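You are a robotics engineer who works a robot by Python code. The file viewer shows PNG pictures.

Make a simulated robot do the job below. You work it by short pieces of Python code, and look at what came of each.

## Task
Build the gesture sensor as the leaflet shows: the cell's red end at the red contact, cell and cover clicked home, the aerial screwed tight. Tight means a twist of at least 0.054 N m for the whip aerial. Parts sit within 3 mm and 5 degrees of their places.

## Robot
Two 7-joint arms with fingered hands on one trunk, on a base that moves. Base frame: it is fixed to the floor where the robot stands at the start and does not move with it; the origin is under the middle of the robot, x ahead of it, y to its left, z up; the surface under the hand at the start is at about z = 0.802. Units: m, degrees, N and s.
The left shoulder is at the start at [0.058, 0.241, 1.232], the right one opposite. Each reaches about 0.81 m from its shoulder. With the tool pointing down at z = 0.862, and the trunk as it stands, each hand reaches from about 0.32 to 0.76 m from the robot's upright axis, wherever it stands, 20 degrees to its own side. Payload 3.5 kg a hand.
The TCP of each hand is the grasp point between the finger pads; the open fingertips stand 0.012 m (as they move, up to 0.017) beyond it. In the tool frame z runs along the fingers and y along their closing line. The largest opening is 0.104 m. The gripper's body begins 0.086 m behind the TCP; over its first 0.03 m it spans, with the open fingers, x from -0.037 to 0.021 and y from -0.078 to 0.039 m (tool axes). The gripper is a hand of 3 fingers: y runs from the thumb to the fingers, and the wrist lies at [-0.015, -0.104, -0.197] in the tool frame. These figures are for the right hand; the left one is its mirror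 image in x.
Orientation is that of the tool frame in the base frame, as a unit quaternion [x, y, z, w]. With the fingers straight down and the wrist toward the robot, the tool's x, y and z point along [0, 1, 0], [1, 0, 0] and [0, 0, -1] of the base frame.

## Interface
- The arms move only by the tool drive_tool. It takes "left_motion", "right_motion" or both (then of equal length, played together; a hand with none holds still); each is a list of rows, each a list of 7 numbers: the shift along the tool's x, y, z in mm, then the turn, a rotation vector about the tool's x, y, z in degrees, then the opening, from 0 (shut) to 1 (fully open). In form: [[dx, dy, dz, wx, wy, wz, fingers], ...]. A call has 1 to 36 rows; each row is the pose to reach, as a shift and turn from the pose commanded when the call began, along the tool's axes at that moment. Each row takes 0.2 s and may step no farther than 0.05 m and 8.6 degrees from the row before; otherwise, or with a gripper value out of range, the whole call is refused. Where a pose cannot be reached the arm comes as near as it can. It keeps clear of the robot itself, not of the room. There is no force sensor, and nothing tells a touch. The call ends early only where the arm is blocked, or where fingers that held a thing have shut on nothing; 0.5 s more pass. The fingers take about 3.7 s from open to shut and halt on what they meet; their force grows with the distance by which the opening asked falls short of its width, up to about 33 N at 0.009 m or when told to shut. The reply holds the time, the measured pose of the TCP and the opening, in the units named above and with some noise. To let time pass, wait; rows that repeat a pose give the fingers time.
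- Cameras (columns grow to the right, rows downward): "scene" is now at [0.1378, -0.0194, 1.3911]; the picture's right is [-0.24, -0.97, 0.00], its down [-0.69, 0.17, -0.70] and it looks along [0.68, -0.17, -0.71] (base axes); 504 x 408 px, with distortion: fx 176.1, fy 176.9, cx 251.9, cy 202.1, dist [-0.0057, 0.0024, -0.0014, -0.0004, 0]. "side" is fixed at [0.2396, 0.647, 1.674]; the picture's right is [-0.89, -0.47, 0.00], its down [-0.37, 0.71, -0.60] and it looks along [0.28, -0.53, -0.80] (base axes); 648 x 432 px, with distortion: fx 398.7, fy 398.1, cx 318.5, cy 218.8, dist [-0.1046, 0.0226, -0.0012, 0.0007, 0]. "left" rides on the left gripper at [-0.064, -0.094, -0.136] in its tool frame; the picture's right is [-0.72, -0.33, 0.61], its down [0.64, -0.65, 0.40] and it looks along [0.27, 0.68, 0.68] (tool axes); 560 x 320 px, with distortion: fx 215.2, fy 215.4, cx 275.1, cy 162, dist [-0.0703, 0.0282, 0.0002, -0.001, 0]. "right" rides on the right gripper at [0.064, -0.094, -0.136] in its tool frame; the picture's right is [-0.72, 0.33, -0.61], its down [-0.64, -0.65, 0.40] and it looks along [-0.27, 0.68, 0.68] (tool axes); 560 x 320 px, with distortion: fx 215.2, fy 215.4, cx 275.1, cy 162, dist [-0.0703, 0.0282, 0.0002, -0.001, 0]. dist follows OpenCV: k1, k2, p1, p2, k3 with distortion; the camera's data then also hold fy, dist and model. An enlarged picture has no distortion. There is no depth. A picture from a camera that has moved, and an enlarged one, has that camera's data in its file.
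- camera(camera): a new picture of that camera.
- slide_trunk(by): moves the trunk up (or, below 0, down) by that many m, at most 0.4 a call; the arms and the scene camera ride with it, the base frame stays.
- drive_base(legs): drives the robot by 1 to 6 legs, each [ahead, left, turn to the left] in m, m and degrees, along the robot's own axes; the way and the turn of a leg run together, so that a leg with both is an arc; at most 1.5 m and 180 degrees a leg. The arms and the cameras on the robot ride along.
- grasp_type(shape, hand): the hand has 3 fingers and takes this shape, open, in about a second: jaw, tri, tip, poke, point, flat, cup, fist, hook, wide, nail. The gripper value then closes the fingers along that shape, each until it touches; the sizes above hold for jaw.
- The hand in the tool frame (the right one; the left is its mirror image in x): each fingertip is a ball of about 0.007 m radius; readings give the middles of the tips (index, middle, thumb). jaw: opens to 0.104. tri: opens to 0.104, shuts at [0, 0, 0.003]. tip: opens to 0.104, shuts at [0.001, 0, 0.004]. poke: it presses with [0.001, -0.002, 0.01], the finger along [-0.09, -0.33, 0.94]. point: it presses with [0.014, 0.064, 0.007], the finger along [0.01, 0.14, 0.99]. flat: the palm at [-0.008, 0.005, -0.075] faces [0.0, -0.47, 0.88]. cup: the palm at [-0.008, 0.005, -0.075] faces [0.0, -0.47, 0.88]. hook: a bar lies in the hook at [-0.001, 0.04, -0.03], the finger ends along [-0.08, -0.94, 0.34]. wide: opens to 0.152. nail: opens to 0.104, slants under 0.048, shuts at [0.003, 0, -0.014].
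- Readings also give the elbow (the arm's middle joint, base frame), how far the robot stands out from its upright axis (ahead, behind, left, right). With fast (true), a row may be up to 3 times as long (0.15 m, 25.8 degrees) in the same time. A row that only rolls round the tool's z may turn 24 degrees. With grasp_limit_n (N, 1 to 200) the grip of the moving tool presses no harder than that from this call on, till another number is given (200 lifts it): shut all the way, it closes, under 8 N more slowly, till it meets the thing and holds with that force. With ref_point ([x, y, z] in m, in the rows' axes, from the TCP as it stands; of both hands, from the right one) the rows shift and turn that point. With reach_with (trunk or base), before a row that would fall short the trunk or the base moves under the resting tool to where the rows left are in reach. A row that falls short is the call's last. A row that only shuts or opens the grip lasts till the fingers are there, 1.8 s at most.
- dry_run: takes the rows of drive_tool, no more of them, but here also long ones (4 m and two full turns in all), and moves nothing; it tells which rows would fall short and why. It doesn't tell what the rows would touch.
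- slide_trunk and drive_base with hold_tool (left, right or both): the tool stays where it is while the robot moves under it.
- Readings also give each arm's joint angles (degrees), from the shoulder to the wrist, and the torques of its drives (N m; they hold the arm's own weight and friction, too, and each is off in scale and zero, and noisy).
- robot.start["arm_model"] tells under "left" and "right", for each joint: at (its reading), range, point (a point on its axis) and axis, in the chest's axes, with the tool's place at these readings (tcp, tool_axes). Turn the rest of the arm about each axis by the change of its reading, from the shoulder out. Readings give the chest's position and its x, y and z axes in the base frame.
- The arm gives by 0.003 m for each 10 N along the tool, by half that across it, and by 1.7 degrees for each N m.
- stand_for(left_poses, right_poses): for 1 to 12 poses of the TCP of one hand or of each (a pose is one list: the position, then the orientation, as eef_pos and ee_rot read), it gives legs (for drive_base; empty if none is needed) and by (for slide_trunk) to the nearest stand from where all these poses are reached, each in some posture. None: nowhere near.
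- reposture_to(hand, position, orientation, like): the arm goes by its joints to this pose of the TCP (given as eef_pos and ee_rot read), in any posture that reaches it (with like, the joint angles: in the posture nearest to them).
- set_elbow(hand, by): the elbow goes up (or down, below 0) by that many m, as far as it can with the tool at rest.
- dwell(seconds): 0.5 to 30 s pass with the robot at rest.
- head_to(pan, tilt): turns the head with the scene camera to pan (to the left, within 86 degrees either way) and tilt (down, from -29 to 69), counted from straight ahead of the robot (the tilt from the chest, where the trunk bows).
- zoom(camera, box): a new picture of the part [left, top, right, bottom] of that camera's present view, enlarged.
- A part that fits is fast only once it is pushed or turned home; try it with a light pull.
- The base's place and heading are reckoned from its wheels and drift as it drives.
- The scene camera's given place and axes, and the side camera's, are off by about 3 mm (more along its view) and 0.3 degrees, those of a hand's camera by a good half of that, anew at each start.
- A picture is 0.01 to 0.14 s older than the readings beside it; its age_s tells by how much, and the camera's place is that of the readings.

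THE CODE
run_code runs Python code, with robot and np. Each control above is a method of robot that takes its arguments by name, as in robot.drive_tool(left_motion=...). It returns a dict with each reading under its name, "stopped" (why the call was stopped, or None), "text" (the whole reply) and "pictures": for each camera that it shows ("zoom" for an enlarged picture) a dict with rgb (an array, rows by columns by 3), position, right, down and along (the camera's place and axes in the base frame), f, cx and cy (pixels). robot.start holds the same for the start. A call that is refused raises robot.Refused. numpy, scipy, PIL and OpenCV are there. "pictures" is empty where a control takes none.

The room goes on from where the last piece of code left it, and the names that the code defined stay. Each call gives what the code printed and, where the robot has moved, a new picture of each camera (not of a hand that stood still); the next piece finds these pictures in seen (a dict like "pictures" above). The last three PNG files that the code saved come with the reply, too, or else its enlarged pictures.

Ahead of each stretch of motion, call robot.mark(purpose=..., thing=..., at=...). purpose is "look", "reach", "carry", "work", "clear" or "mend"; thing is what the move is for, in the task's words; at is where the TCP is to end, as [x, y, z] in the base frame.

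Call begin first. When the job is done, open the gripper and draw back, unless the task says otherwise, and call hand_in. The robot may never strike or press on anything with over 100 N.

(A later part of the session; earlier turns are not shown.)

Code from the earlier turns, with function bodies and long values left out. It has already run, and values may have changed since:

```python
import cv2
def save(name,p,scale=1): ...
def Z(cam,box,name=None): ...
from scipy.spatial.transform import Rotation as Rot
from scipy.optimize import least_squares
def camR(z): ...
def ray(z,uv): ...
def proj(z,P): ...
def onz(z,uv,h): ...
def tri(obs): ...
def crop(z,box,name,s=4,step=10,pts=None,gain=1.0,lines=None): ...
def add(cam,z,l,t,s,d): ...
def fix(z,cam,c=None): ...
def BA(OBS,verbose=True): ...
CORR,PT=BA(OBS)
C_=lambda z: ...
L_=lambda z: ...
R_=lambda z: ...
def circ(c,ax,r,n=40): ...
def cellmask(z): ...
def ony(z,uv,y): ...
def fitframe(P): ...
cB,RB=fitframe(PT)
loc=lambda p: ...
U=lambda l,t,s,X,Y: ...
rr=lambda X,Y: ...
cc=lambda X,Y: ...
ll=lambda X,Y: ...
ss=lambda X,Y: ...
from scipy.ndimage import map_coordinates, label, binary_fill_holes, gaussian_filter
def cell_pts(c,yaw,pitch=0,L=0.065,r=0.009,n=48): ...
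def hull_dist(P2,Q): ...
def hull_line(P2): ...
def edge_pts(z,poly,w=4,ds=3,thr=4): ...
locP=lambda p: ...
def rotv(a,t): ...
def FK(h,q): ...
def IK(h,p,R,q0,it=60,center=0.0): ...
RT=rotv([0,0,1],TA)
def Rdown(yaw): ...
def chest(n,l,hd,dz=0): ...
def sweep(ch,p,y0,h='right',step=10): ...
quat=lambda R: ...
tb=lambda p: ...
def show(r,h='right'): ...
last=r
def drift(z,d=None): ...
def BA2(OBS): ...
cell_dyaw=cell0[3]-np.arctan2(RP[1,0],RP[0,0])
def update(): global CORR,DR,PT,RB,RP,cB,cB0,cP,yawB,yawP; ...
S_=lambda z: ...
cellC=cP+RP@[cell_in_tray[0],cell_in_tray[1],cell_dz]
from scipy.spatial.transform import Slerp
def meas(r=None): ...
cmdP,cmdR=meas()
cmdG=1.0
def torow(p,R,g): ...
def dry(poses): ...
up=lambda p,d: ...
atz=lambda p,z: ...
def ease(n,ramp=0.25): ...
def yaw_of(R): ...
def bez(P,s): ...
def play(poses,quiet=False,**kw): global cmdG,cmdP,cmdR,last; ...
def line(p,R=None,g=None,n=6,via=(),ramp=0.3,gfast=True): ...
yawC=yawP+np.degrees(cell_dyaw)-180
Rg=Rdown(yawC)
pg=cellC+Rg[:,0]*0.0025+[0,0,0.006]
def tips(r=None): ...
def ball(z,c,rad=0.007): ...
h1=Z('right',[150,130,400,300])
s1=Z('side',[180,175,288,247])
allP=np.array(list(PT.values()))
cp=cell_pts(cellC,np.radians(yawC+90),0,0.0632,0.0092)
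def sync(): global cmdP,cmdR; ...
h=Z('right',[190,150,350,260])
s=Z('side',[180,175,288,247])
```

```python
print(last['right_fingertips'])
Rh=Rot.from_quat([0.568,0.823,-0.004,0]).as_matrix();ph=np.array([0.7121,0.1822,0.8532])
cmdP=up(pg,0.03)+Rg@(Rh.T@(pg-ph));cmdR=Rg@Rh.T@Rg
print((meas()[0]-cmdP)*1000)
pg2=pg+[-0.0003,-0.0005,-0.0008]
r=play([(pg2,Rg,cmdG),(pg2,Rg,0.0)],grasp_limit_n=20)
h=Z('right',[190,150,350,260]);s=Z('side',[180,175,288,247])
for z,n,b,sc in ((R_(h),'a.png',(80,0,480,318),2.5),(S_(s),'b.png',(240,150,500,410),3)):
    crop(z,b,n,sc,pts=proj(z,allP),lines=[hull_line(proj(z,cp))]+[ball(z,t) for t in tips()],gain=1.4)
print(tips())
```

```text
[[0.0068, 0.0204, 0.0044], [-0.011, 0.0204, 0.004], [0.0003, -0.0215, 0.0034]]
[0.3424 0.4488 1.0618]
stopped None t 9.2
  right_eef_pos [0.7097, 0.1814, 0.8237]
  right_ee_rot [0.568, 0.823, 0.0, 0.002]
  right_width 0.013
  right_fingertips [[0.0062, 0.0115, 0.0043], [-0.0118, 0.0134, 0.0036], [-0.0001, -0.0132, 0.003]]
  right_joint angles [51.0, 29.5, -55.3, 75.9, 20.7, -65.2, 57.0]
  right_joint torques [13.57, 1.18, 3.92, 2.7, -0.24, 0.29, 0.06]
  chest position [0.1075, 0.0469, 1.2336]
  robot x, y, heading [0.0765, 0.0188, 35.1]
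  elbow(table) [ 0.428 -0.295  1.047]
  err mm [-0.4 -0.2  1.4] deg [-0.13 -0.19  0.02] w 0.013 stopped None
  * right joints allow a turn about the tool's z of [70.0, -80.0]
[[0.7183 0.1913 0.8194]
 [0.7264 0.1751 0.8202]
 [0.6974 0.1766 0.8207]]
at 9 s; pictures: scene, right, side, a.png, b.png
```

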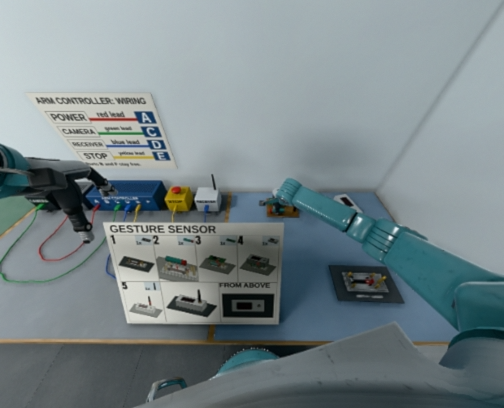

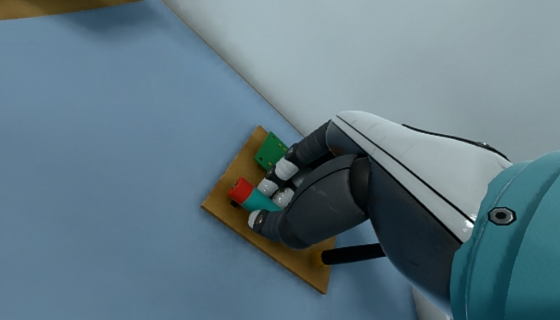

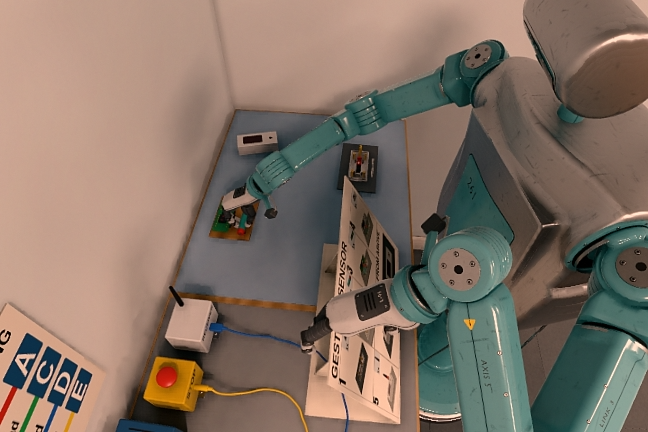

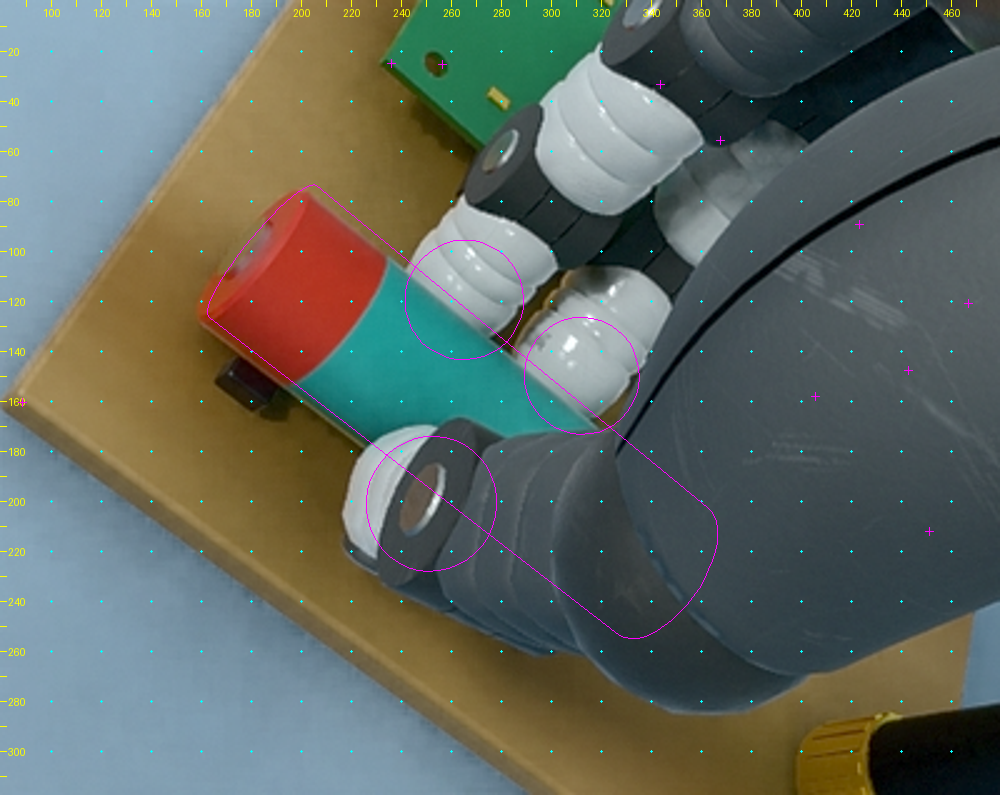

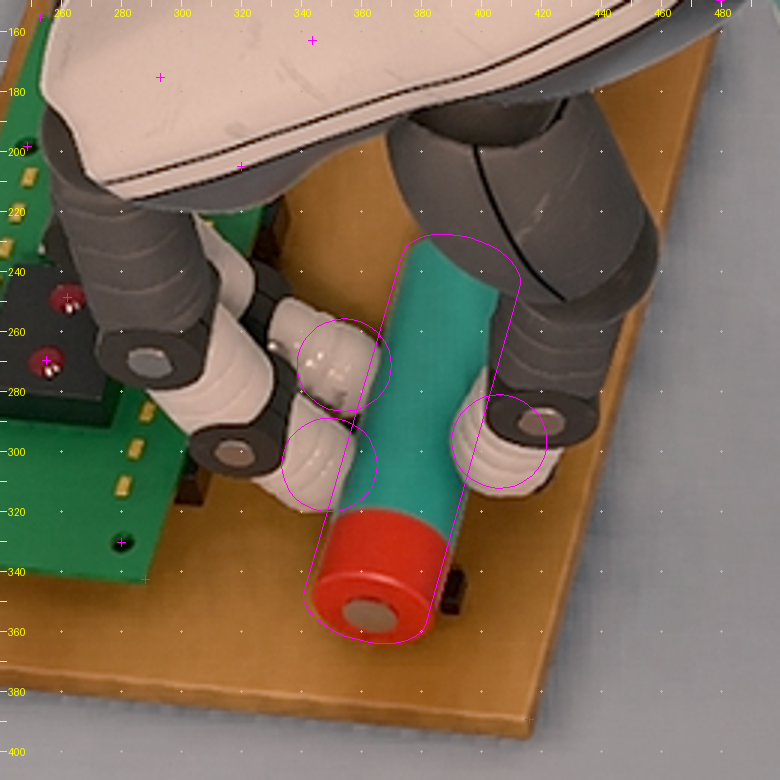

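```python
cellT=cB+RB@[-0.0049,0,-0.0118]
robot.mark(purpose='carry',thing='cell',at=up(cellT,0.006).tolist())
r=play(line(up(cmdP,0.035),n=5))
def fitcell(views,x0,masks=None,ws=(8,4,2),L=0.0632,rad=0.0092):
    x=np.array(x0,float)
    for w in ws:
        E=[]
        for i,z in enumerate(views):
            e=edge_pts(z,hull_line(proj(z,cell_pts(x[:3],x[3],x[4],L,rad))),w,ds=2)
            H,Sa,V=cellmask(z);m=(((H>160)&(H<190)&(Sa>0.45))|(((H<14)|(H>345))&(Sa>0.6)))
            m=cv2.morphologyEx(m.astype(np.uint8),cv2.MORPH_OPEN,np.ones((3,3)));m=cv2.dilate(m,np.ones((7,7)))
            e=e[m[np.round(e[:,1]).astype(int),np.round(e[:,0]).astype(int)]>0];E.append(e)
        s=least_squares(lambda x:np.concatenate([hull_dist(proj(z,cell_pts(x[:3],x[3],x[4],L,rad)),e) for z,e in zip(views,E) if len(e)]),x,loss='cauchy',f_scale=0.7,x_scale=[.001]*3+[.03,.03]);x=s.x
    print('cell',x[:3],np.degrees(x[3:]),'med',np.median(abs(s.fun)).round(2),[len(e) for e in E]);return x
h=Z('right',[190,150,350,260]);s=Z('side',[180,175,288,247]);l=Z('left',[455,0,560,60])
p,R=meas();V=[R_(h),S_(s)]
x=fitcell(V,np.r_[p+R@[-0.002,-0.0005,0.0066],np.radians(yaw_of(R)+92),0])
print('in tool',R.T@(x[:3]-p)*1000,np.degrees(x[3])-yaw_of(R)-90)
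for z,n,b,sc in ((V[0],'a.png',(80,0,480,318),2.5),(V[1],'b.png',(240,150,500,410),3),(L_(l),'c.png',(0,0,560,318),1.5)):
    crop(z,b,n,sc,pts=proj(z,allP),lines=[hull_line(proj(z,cell_pts(x[:3],x[3],x[4],.0632,.0092)))],gain=1.4)
```

```text
stopped None t 10.5
  right_eef_pos [0.7114, 0.1813, 0.8573]
  right_ee_rot [0.568, 0.823, 0.0, 0.002]
  right_width 0.0116
  right_fingertips [[0.0072, 0.0125, 0.0043], [-0.0099, 0.0127, 0.0044], [-0.0001, -0.0132, 0.003]]
  right_joint angles [52.6, 31.1, -53.8, 80.8, 22.6, -70.3, 56.1]
  right_joint torques [15.2, 1.75, 4.63, 2.81, -0.26, 0.33, -0.01]
  chest position [0.1076, 0.047, 1.2336]
  robot x, y, heading [0.0765, 0.0189, 35.1]
  elbow(table) [ 0.43  -0.304  1.058]
  err mm [ 1.3 -0.3 -0. ] deg [-0.13 -0.19  0.02] w 0.0116 stopped None
  * right joints allow a turn about the tool's z of [80.0, -90.0]
cell [0.7111 0.1794 0.8478] [114.589   4.292] med 0.47 [142, 128]
in tool [-1.6477 -1.0317  9.4944] 3.812418142075174
at 11 s; pictures: scene, right, side, a.png, b.png, c.png
```

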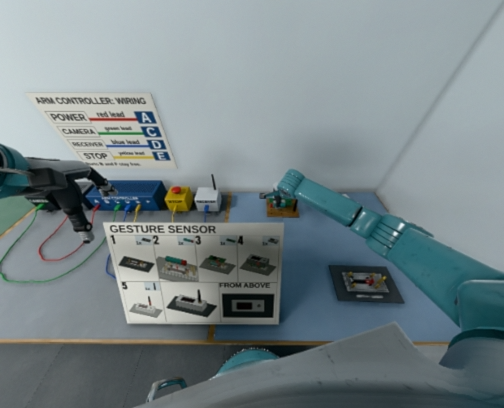

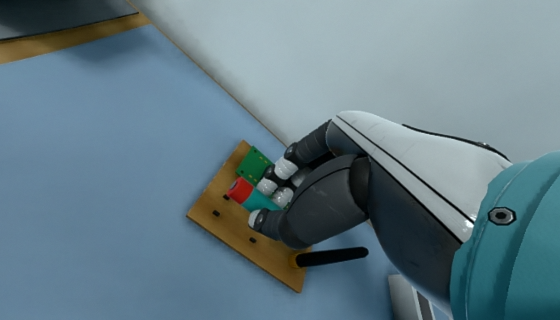

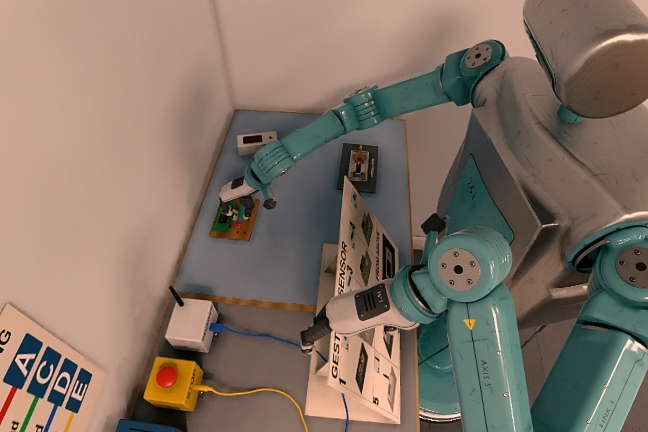

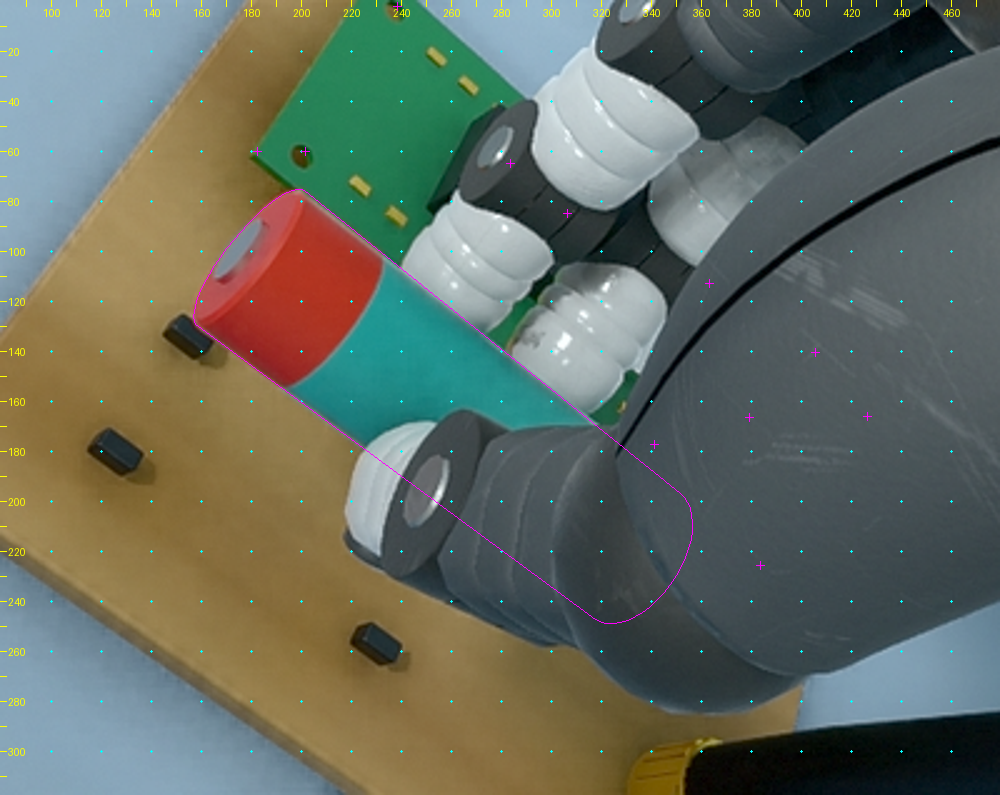

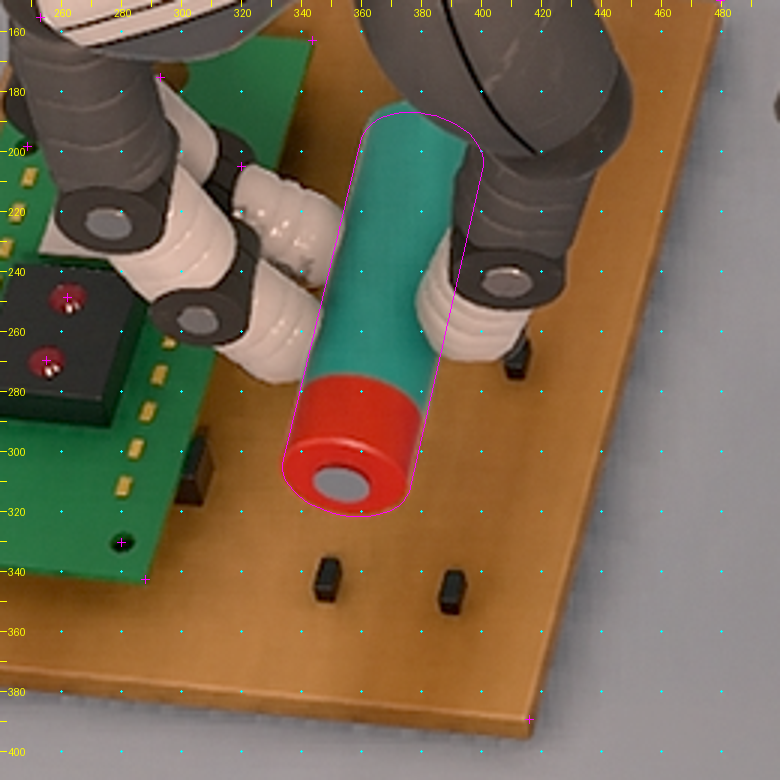

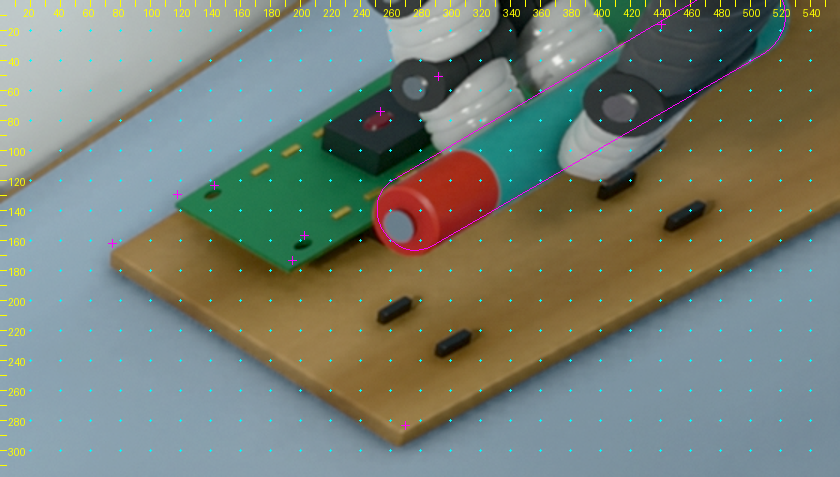

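```python
x=fitcell(V,np.r_[x[:3]+[0,0,0.001],x[3],np.radians(1.5)],ws=(4,3,2))
print('in tool',R.T@(x[:3]-p)*1000,np.degrees(x[3])-yaw_of(R)-90)
h_prev=h
last=robot.dwell(seconds=1.0);show(last)
h=Z('right',[190,150,350,260]);s=Z('side',[180,175,288,247])
p,R=meas();V=[R_(h),S_(s)]
x=fitcell(V,x,ws=(4,3,2))
print('in tool',R.T@(x[:3]-p)*1000,np.degrees(x[3])-yaw_of(R)-90)
def redc(z):
    H,Sa,Vv=cellmask(z);m=((H<14)|(H>345))&(Sa>0.6)&(Vv>70);lab,n=label(m);k=np.argmax(np.bincount(lab.ravel())[1:])+1;yy,xx=np.nonzero(lab==k);return xx.mean(),yy.mean(),len(xx)
print(redc(h_prev),redc(h))
for z,n,b,sc in ((V[0],'a.png',(80,0,480,318),2.5),(V[1],'b.png',(240,150,500,410),3)):
    crop(z,b,n,sc,pts=proj(z,allP),lines=[hull_line(proj(z,cell_pts(x[:3],x[3],x[4],.0632,.0092)))],gain=1.4)
```

```text
cell [0.711  0.1794 0.8479] [114.5134   4.0709] med 0.48 [142, 127]
in tool [-1.6537 -1.0747  9.3898] 3.7368004698660116
stopped None t 11.5
  right_eef_pos [0.7114, 0.1813, 0.857]
  right_ee_rot [0.568, 0.823, 0.0, 0.002]
  right_width 0.0116
  right_fingertips [[0.0072, 0.0125, 0.0043], [-0.0099, 0.0127, 0.0044], [-0.0001, -0.0132, 0.003]]
  right_joint angles [52.6, 31.1, -53.8, 80.7, 22.6, -70.3, 56.1]
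  right_joint torques [14.96, 1.42, 4.52, 2.96, -0.31, 0.4, 0.03]
  chest position [0.1076, 0.047, 1.2336]
  robot x, y, heading [0.0765, 0.0189, 35.1]
  elbow(table) [ 0.43  -0.304  1.058]
cell [0.7113 0.1793 0.8473] [114.9141   4.7191] med 0.47 [141, 128]
in tool [-1.8191 -0.7831  9.7067] 4.1374710572005995
(np.float64(196.03234582829504), np.float64(116.62847642079807), 3308) (np.float64(196.0320338470837), np.float64(116.60531882744031), 3309)
at 12 s; pictures: scene, side, a.png, b.png
```

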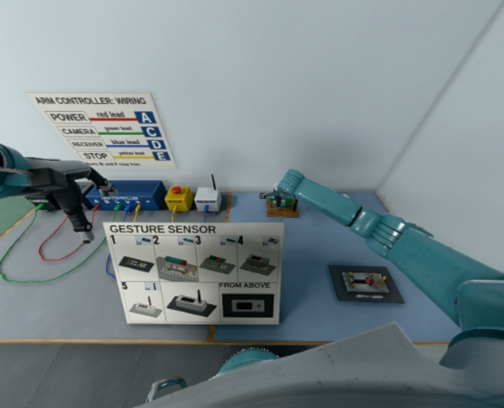

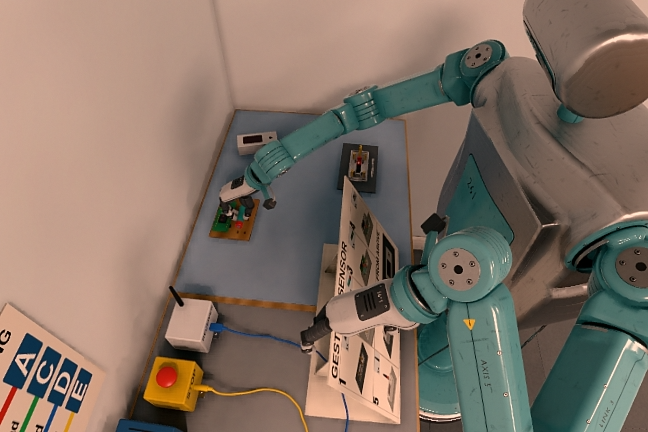

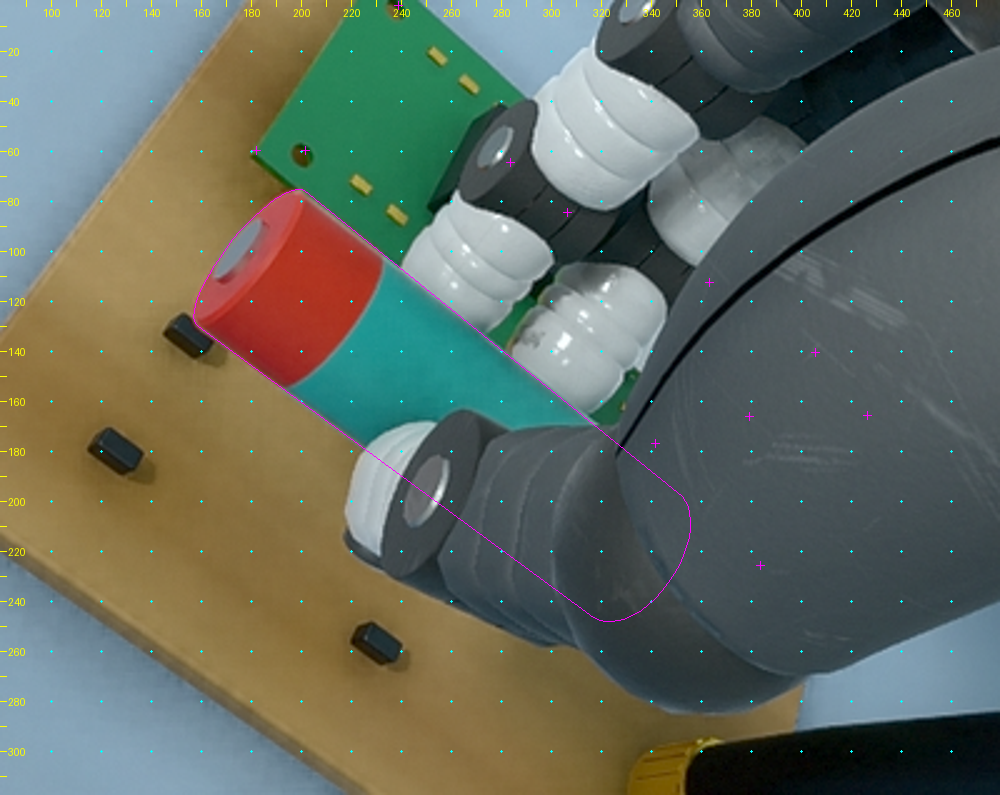

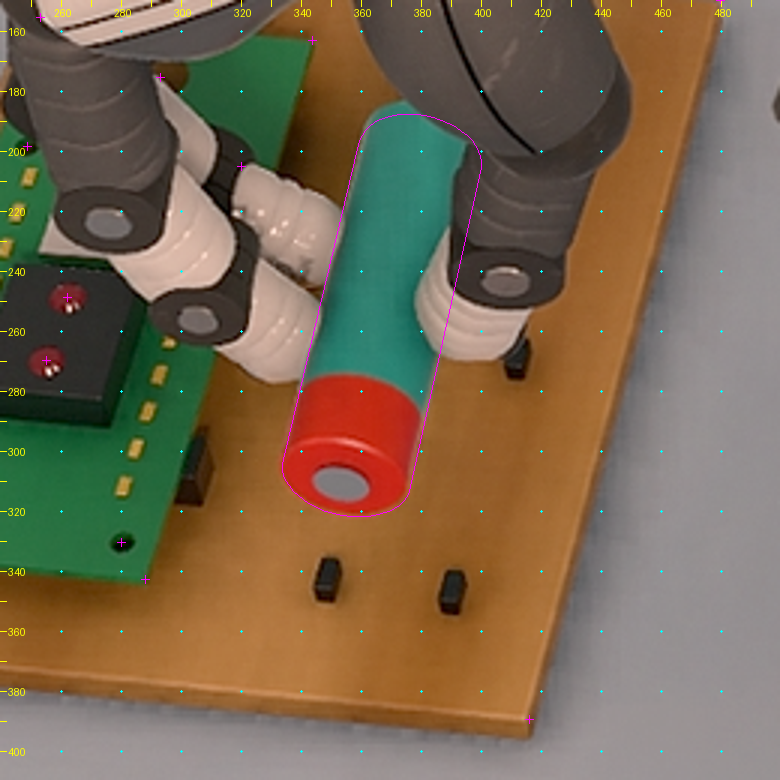

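```python
y0=yaw_of(cmdR);y1=yawB+180-2.0
R1=Rdown(y1);p1=cellT-R1@[-0.0017,-0.0012,0.0077]+[0,0,0.032]
n=27;ss_=ease(n,0.16)
ctrl=[cmdP,cmdP+RT@[-0.07,0,0.075],atz(p1+RT@[0.10,0.03,0],0.93),atz(p1,0.91),p1]
sy=np.r_[ease(25,0.12),1,1]
poses=[(bez(ctrl,s),Rdown(y0+(y1-y0)*t),0.0) for s,t in zip(ss_,sy)]
print(np.diff(sy).max()*(y1-y0))
A=PT['atip'];leafc=np.array([0.4663,-0.0589,1.0655])
print('aerial dist',min(np.linalg.norm((p[0]-A)[:2]) for p in poses),'wrist-leaf',min(np.linalg.norm((tb(p[0]+p[1]@[-0.015,-0.104,-0.197])-leafc)[:2]) for p in poses),'cam-leaf',min(np.linalg.norm((tb(p[0]+p[1]@[0.064,-0.094,-0.136])-leafc)[:2]) for p in poses))
r=dry(poses+[(p1-[0,0,0.036],R1,0)])
```

```text
7.738644162950945
aerial dist 0.06994671807529439 wrist-leaf 0.16215519377278717 cam-leaf 0.10997291252846976
every row is in reach
right fingertips at the last pose, as now bent (base frame): [[0.51, -0.166, 0.824], [0.504, -0.15, 0.824], [0.533, -0.151, 0.825]]
at 12 s; pictures: scene, side
```

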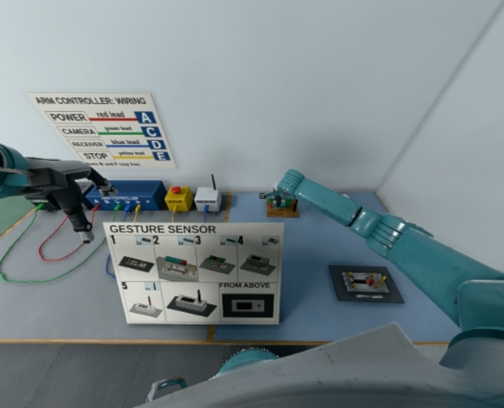

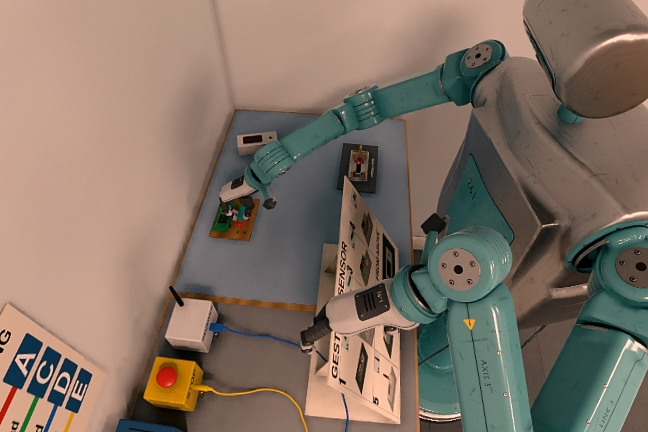

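```python
r=play(poses)
h=Z('right',[180,140,370,270]);s=Z('side',[305,130,413,202]);c=Z('scene',[325,245,409,313])
print(redc(Z('right',[190,150,350,260])))
p,R=meas();V=[R_(h),S_(s),C_(c)]
x=fitcell(V,np.r_[p+R@[-0.0017,-0.0012,0.0077],np.radians(yaw_of(R)+92),0.02],ws=(6,4,2))
print('in tool',R.T@(x[:3]-p)*1000,'in base',loc(x[:3]),np.degrees(x[3])-yawB+90)
for z,n,b,sc in ((V[0],'a.png',(60,0,460,318),2.8),(V[1],'b.png',(200,60,460,330),4),(V[2],'c.png',(90,100,400,300),3.7)):
    crop(z,b,n,sc,pts=proj(z,allP),lines=[hull_line(proj(z,cell_pts(x[:3],x[3],x[4],.0632,.0092)))],gain=1.4)
```

```text
stopped stopped in row 13 (right hand): the held thing left the tool; the commanded pose is now the measured one t 14.4
  right_eef_pos [0.602, -0.0154, 0.916]
  right_ee_rot [-0.178, 0.984, 0.002, 0.001]
  right_width 0.0
  right_fingertips [[0.0058, 0.005, 0.0043], [-0.0106, 0.0047, 0.004], [0.0009, -0.0067, 0.0027]]
  right_joint angles [41.8, 75.6, -48.9, 102.7, 108.8, -60.0, -63.1]
  right_joint torques [8.12, 7.29, 5.5, 1.24, 0.64, 0.15, 0.02]
  chest position [0.1076, 0.0469, 1.2335]
  robot x, y, heading [0.0765, 0.0188, 35.1]
  elbow(table) [ 0.335 -0.485  1.166]
  err mm [ 82.6 139.1  53.1] deg [  0.25   0.13 -87.18] w 0.0 stopped stopped in row 13 (right hand): the held thing left the tool; the commanded pose is now the measured one
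  * right joints allow a turn about the tool's z of [190.0, -140.0]
  * stopped in row 13 (right hand) the held thing left the tool; the commanded pose is now the measured one
(np.float64(251.60104529616726), np.float64(234.75261324041813), 1148)
cell [0.6588 0.0353 0.8141] [208.8702  25.2737] med 0.16 [62, 0, 0]
in tool [-70.7324  27.2341 102.2364] in base [-134.9694  193.9815  814.0517] 279.177840151074
at 15 s; pictures: scene, right, side, a.png, b.png, c.png
```

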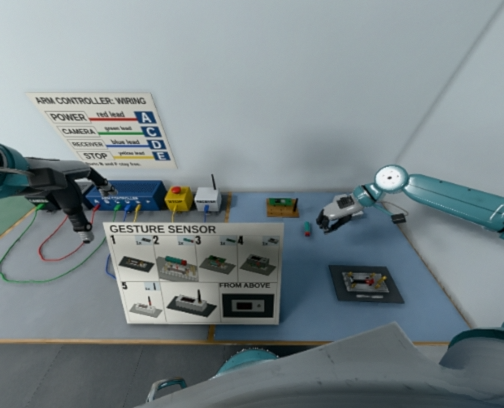

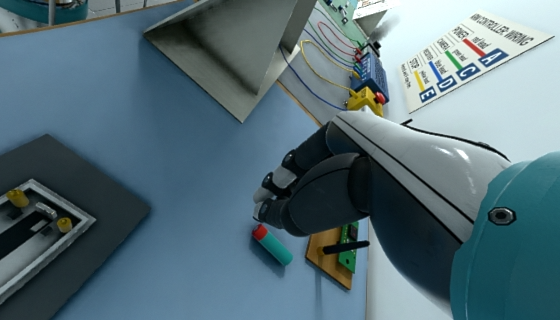

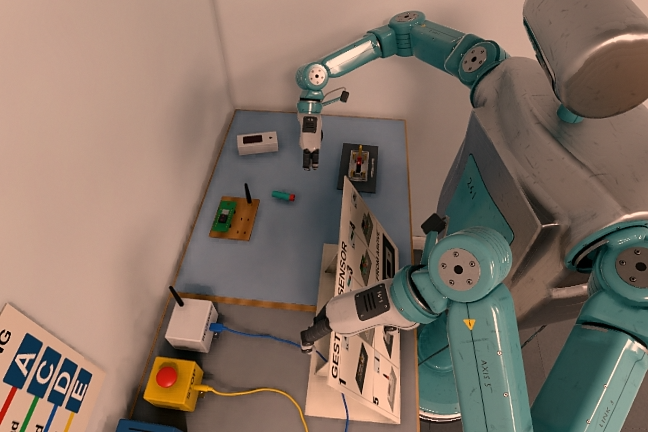

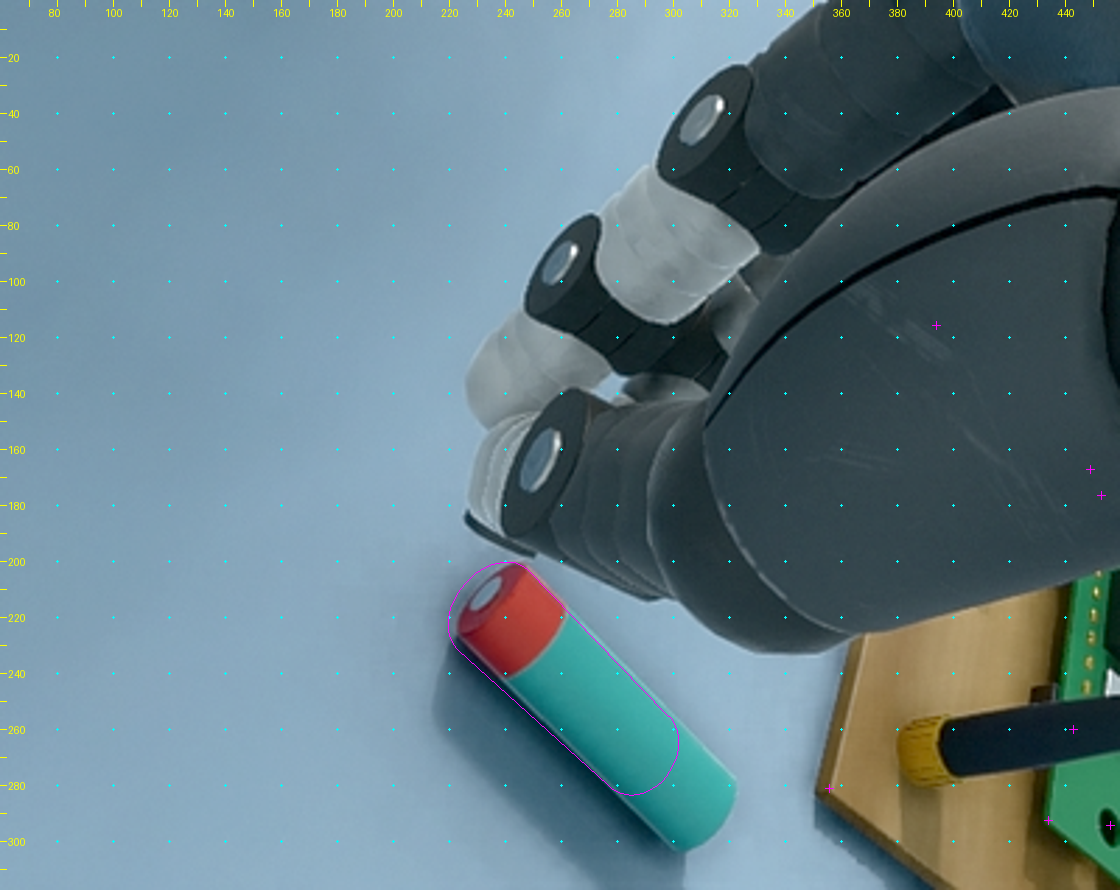

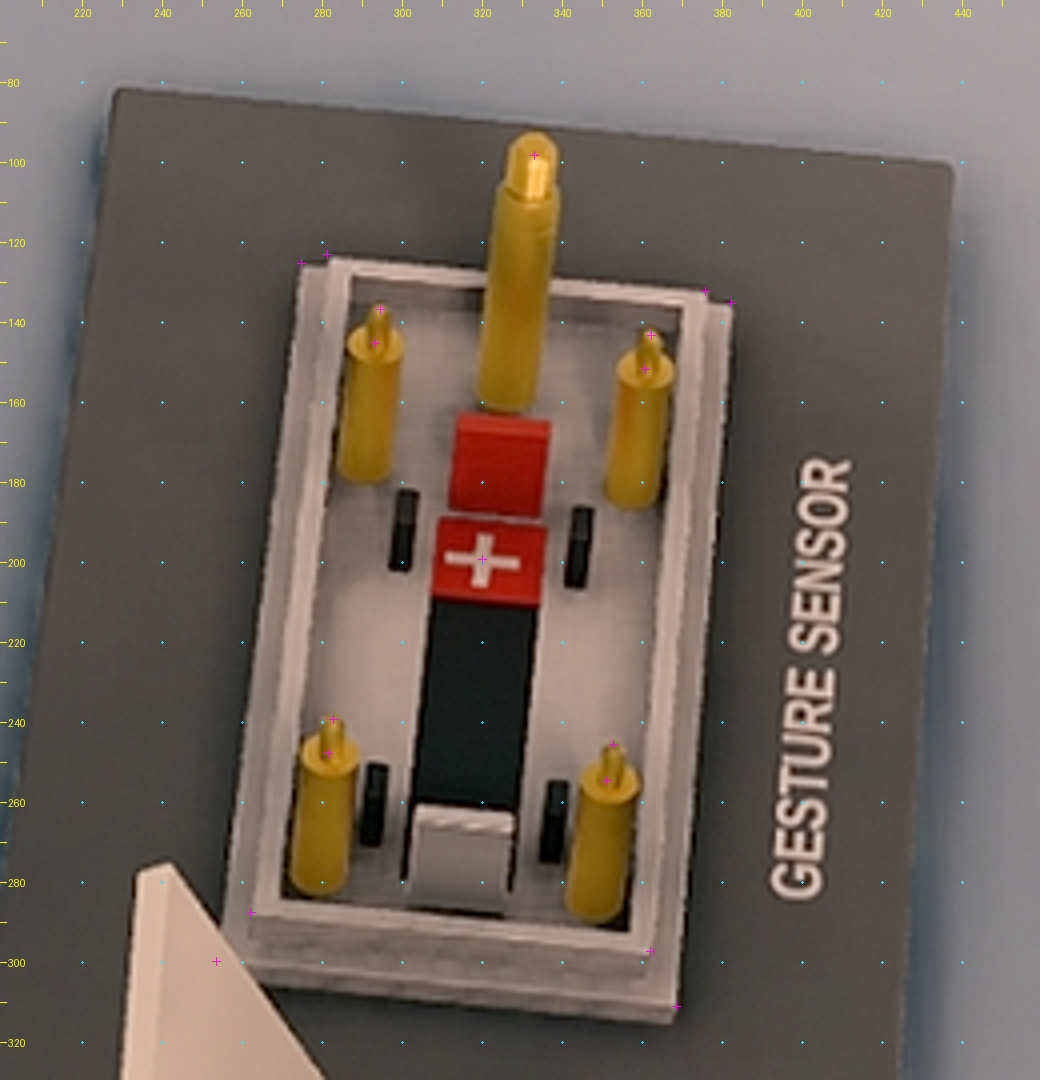

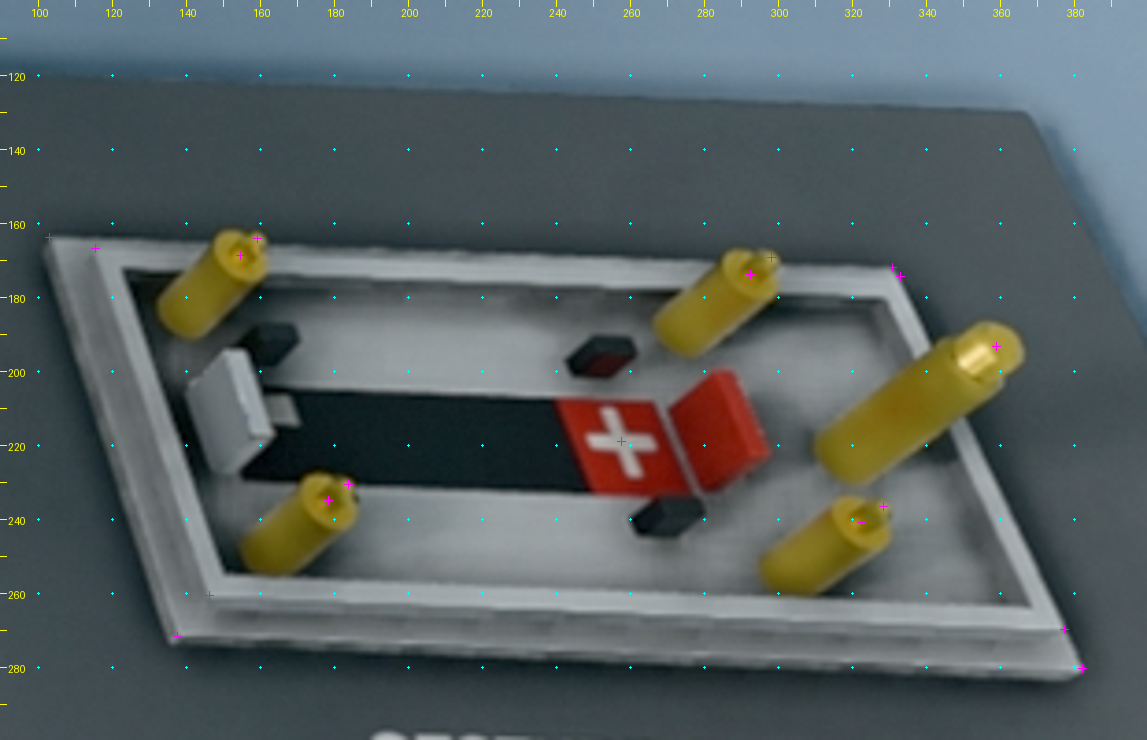

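```python
sync()
import time
def views_cell():
    return [R_(Z('right',[220,215,325,275])),S_(Z('side',[230,160,338,232])),C_(Z('scene',[262,190,346,258]))]
V0=views_cell();time.sleep(1.0);V=views_cell()
print([redc(v) for v in V0],[redc(v) for v in V])
pr,e=tri([(v,redc(v)[:2]) for v in V]);print(pr,e)
x=fitcell(V,np.r_[atz(pr,0.8115)+0.027*np.array([np.cos(0.65),np.sin(0.65),0]),0.65+np.pi,0],ws=(10,6,4,2))
for z,n in zip(V,'abc'):
    crop(z,(0,0,z['rgb'].shape[1],z['rgb'].shape[0]),n+'.png',1.6,pts=proj(z,allP),lines=[hull_line(proj(z,cell_pts(x[:3],x[3],x[4],.0632,.0092)))],gain=1.3)
```

```text
[(np.float64(216.45440414507772), np.float64(89.61865284974093), 3860), (np.float64(372.3639705882353), np.float64(227.74172794117646), 1088), (np.float64(270.2760511882998), np.float64(260.2742230347349), 547)] [(np.float64(216.85086342229198), np.float64(89.61983254840398), 3822), (np.float64(372.37981651376145), np.float64(227.73853211009174), 1090), (np.float64(270.2705667276051), np.float64(260.23034734917735), 547)]
[0.6427 0.0346 0.8117] [0.5 1.  0.5]
cell [0.6633 0.0499 0.8078] [217.5694   5.0481] med 0.97 [42, 59, 39]
at 15 s; pictures: a.png, b.png, c.png
```

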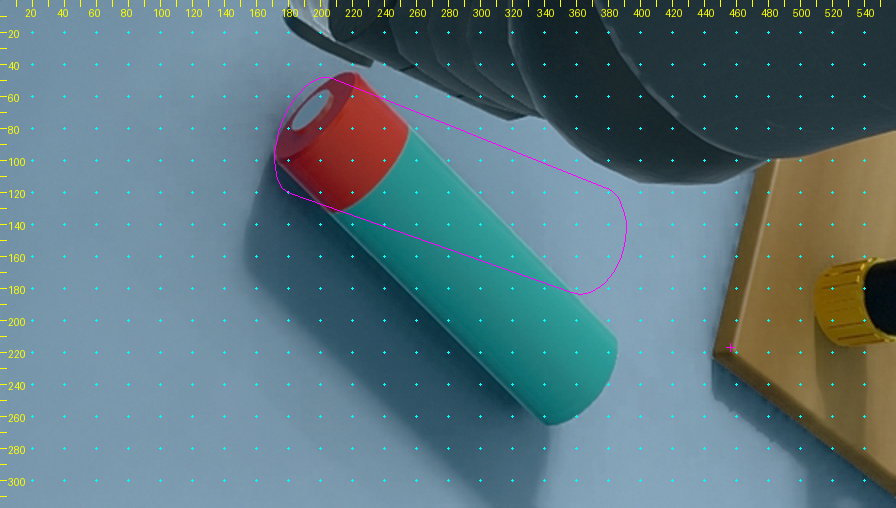

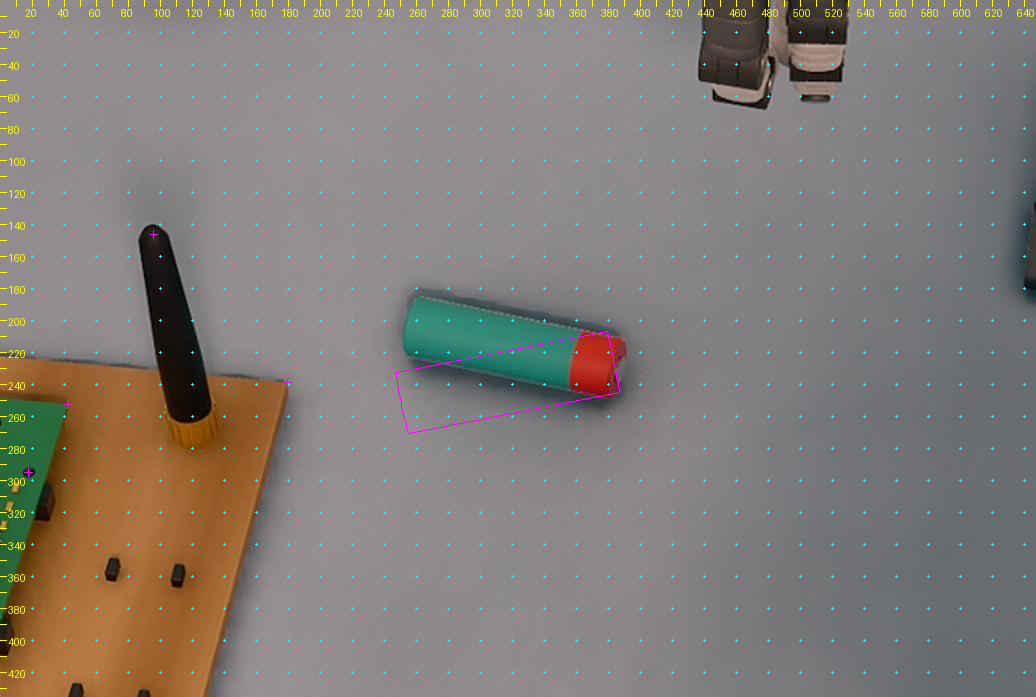

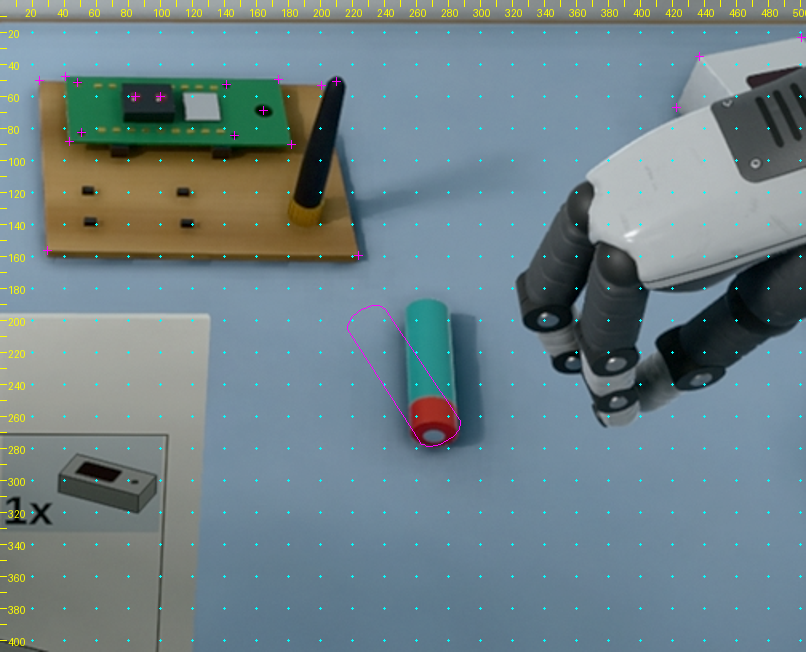

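```python
pe=onz(V[1],(256,203),0.8115);a0=np.arctan2(*(pr-pe)[1::-1])
x=fitcell(V,np.r_[atz(pr,0.8115)-0.026*np.array([np.cos(a0),np.sin(a0),0]),a0,0],ws=(8,6,4,2))
x2=fitcell(V[1:],x,ws=(3,2))
crop(V[0],(100,0,560,318),'a.png',2,pts=proj(V[0],allP),lines=[hull_line(proj(V[0],cell_pts(x[:3],x[3],x[4],.0632,.0092)))],gain=1.3)
xc=x.copy()
hb=Z('right',[0,150,160,300]);crop(R_(hb),(0,0,560,318),'b.png',2.2,pts=proj(R_(hb),allP),gain=1.3)
ht=Z('right',[280,220,400,295]);crop(R_(ht),(60,0,400,318),'c.png',3,pts=proj(R_(ht),allP),gain=1.3)
Rg=Rdown(np.degrees(xc[3])-90);pg=xc[:3]+Rg[:,0]*0.002+[0,0,0.003];print(pg,yaw_of(Rg))
dry([(up(pg,0.03),Rg),(pg,Rg),(up(pg,0.05),Rg),(up(cellT,0.05),Rdown(198)),(up(cellT,-0.004),Rdown(198))]);
```

```text
cell [0.6675 0.0396 0.8109] [-167.9496    0.1756] med 0.5 [292, 171, 110]
cell [0.6673 0.0392 0.8103] [-168.1085    0.5925] med 0.48 [170, 110]
[0.6655 0.0392 0.8139] 102.0504260503246
every row is in reach
right fingertips at the last pose, as now bent (base frame): [[0.516, -0.161, 0.816], [0.512, -0.144, 0.817], [0.524, -0.152, 0.817]]
at 15 s; pictures: scene, side, a.png, b.png, c.png
```

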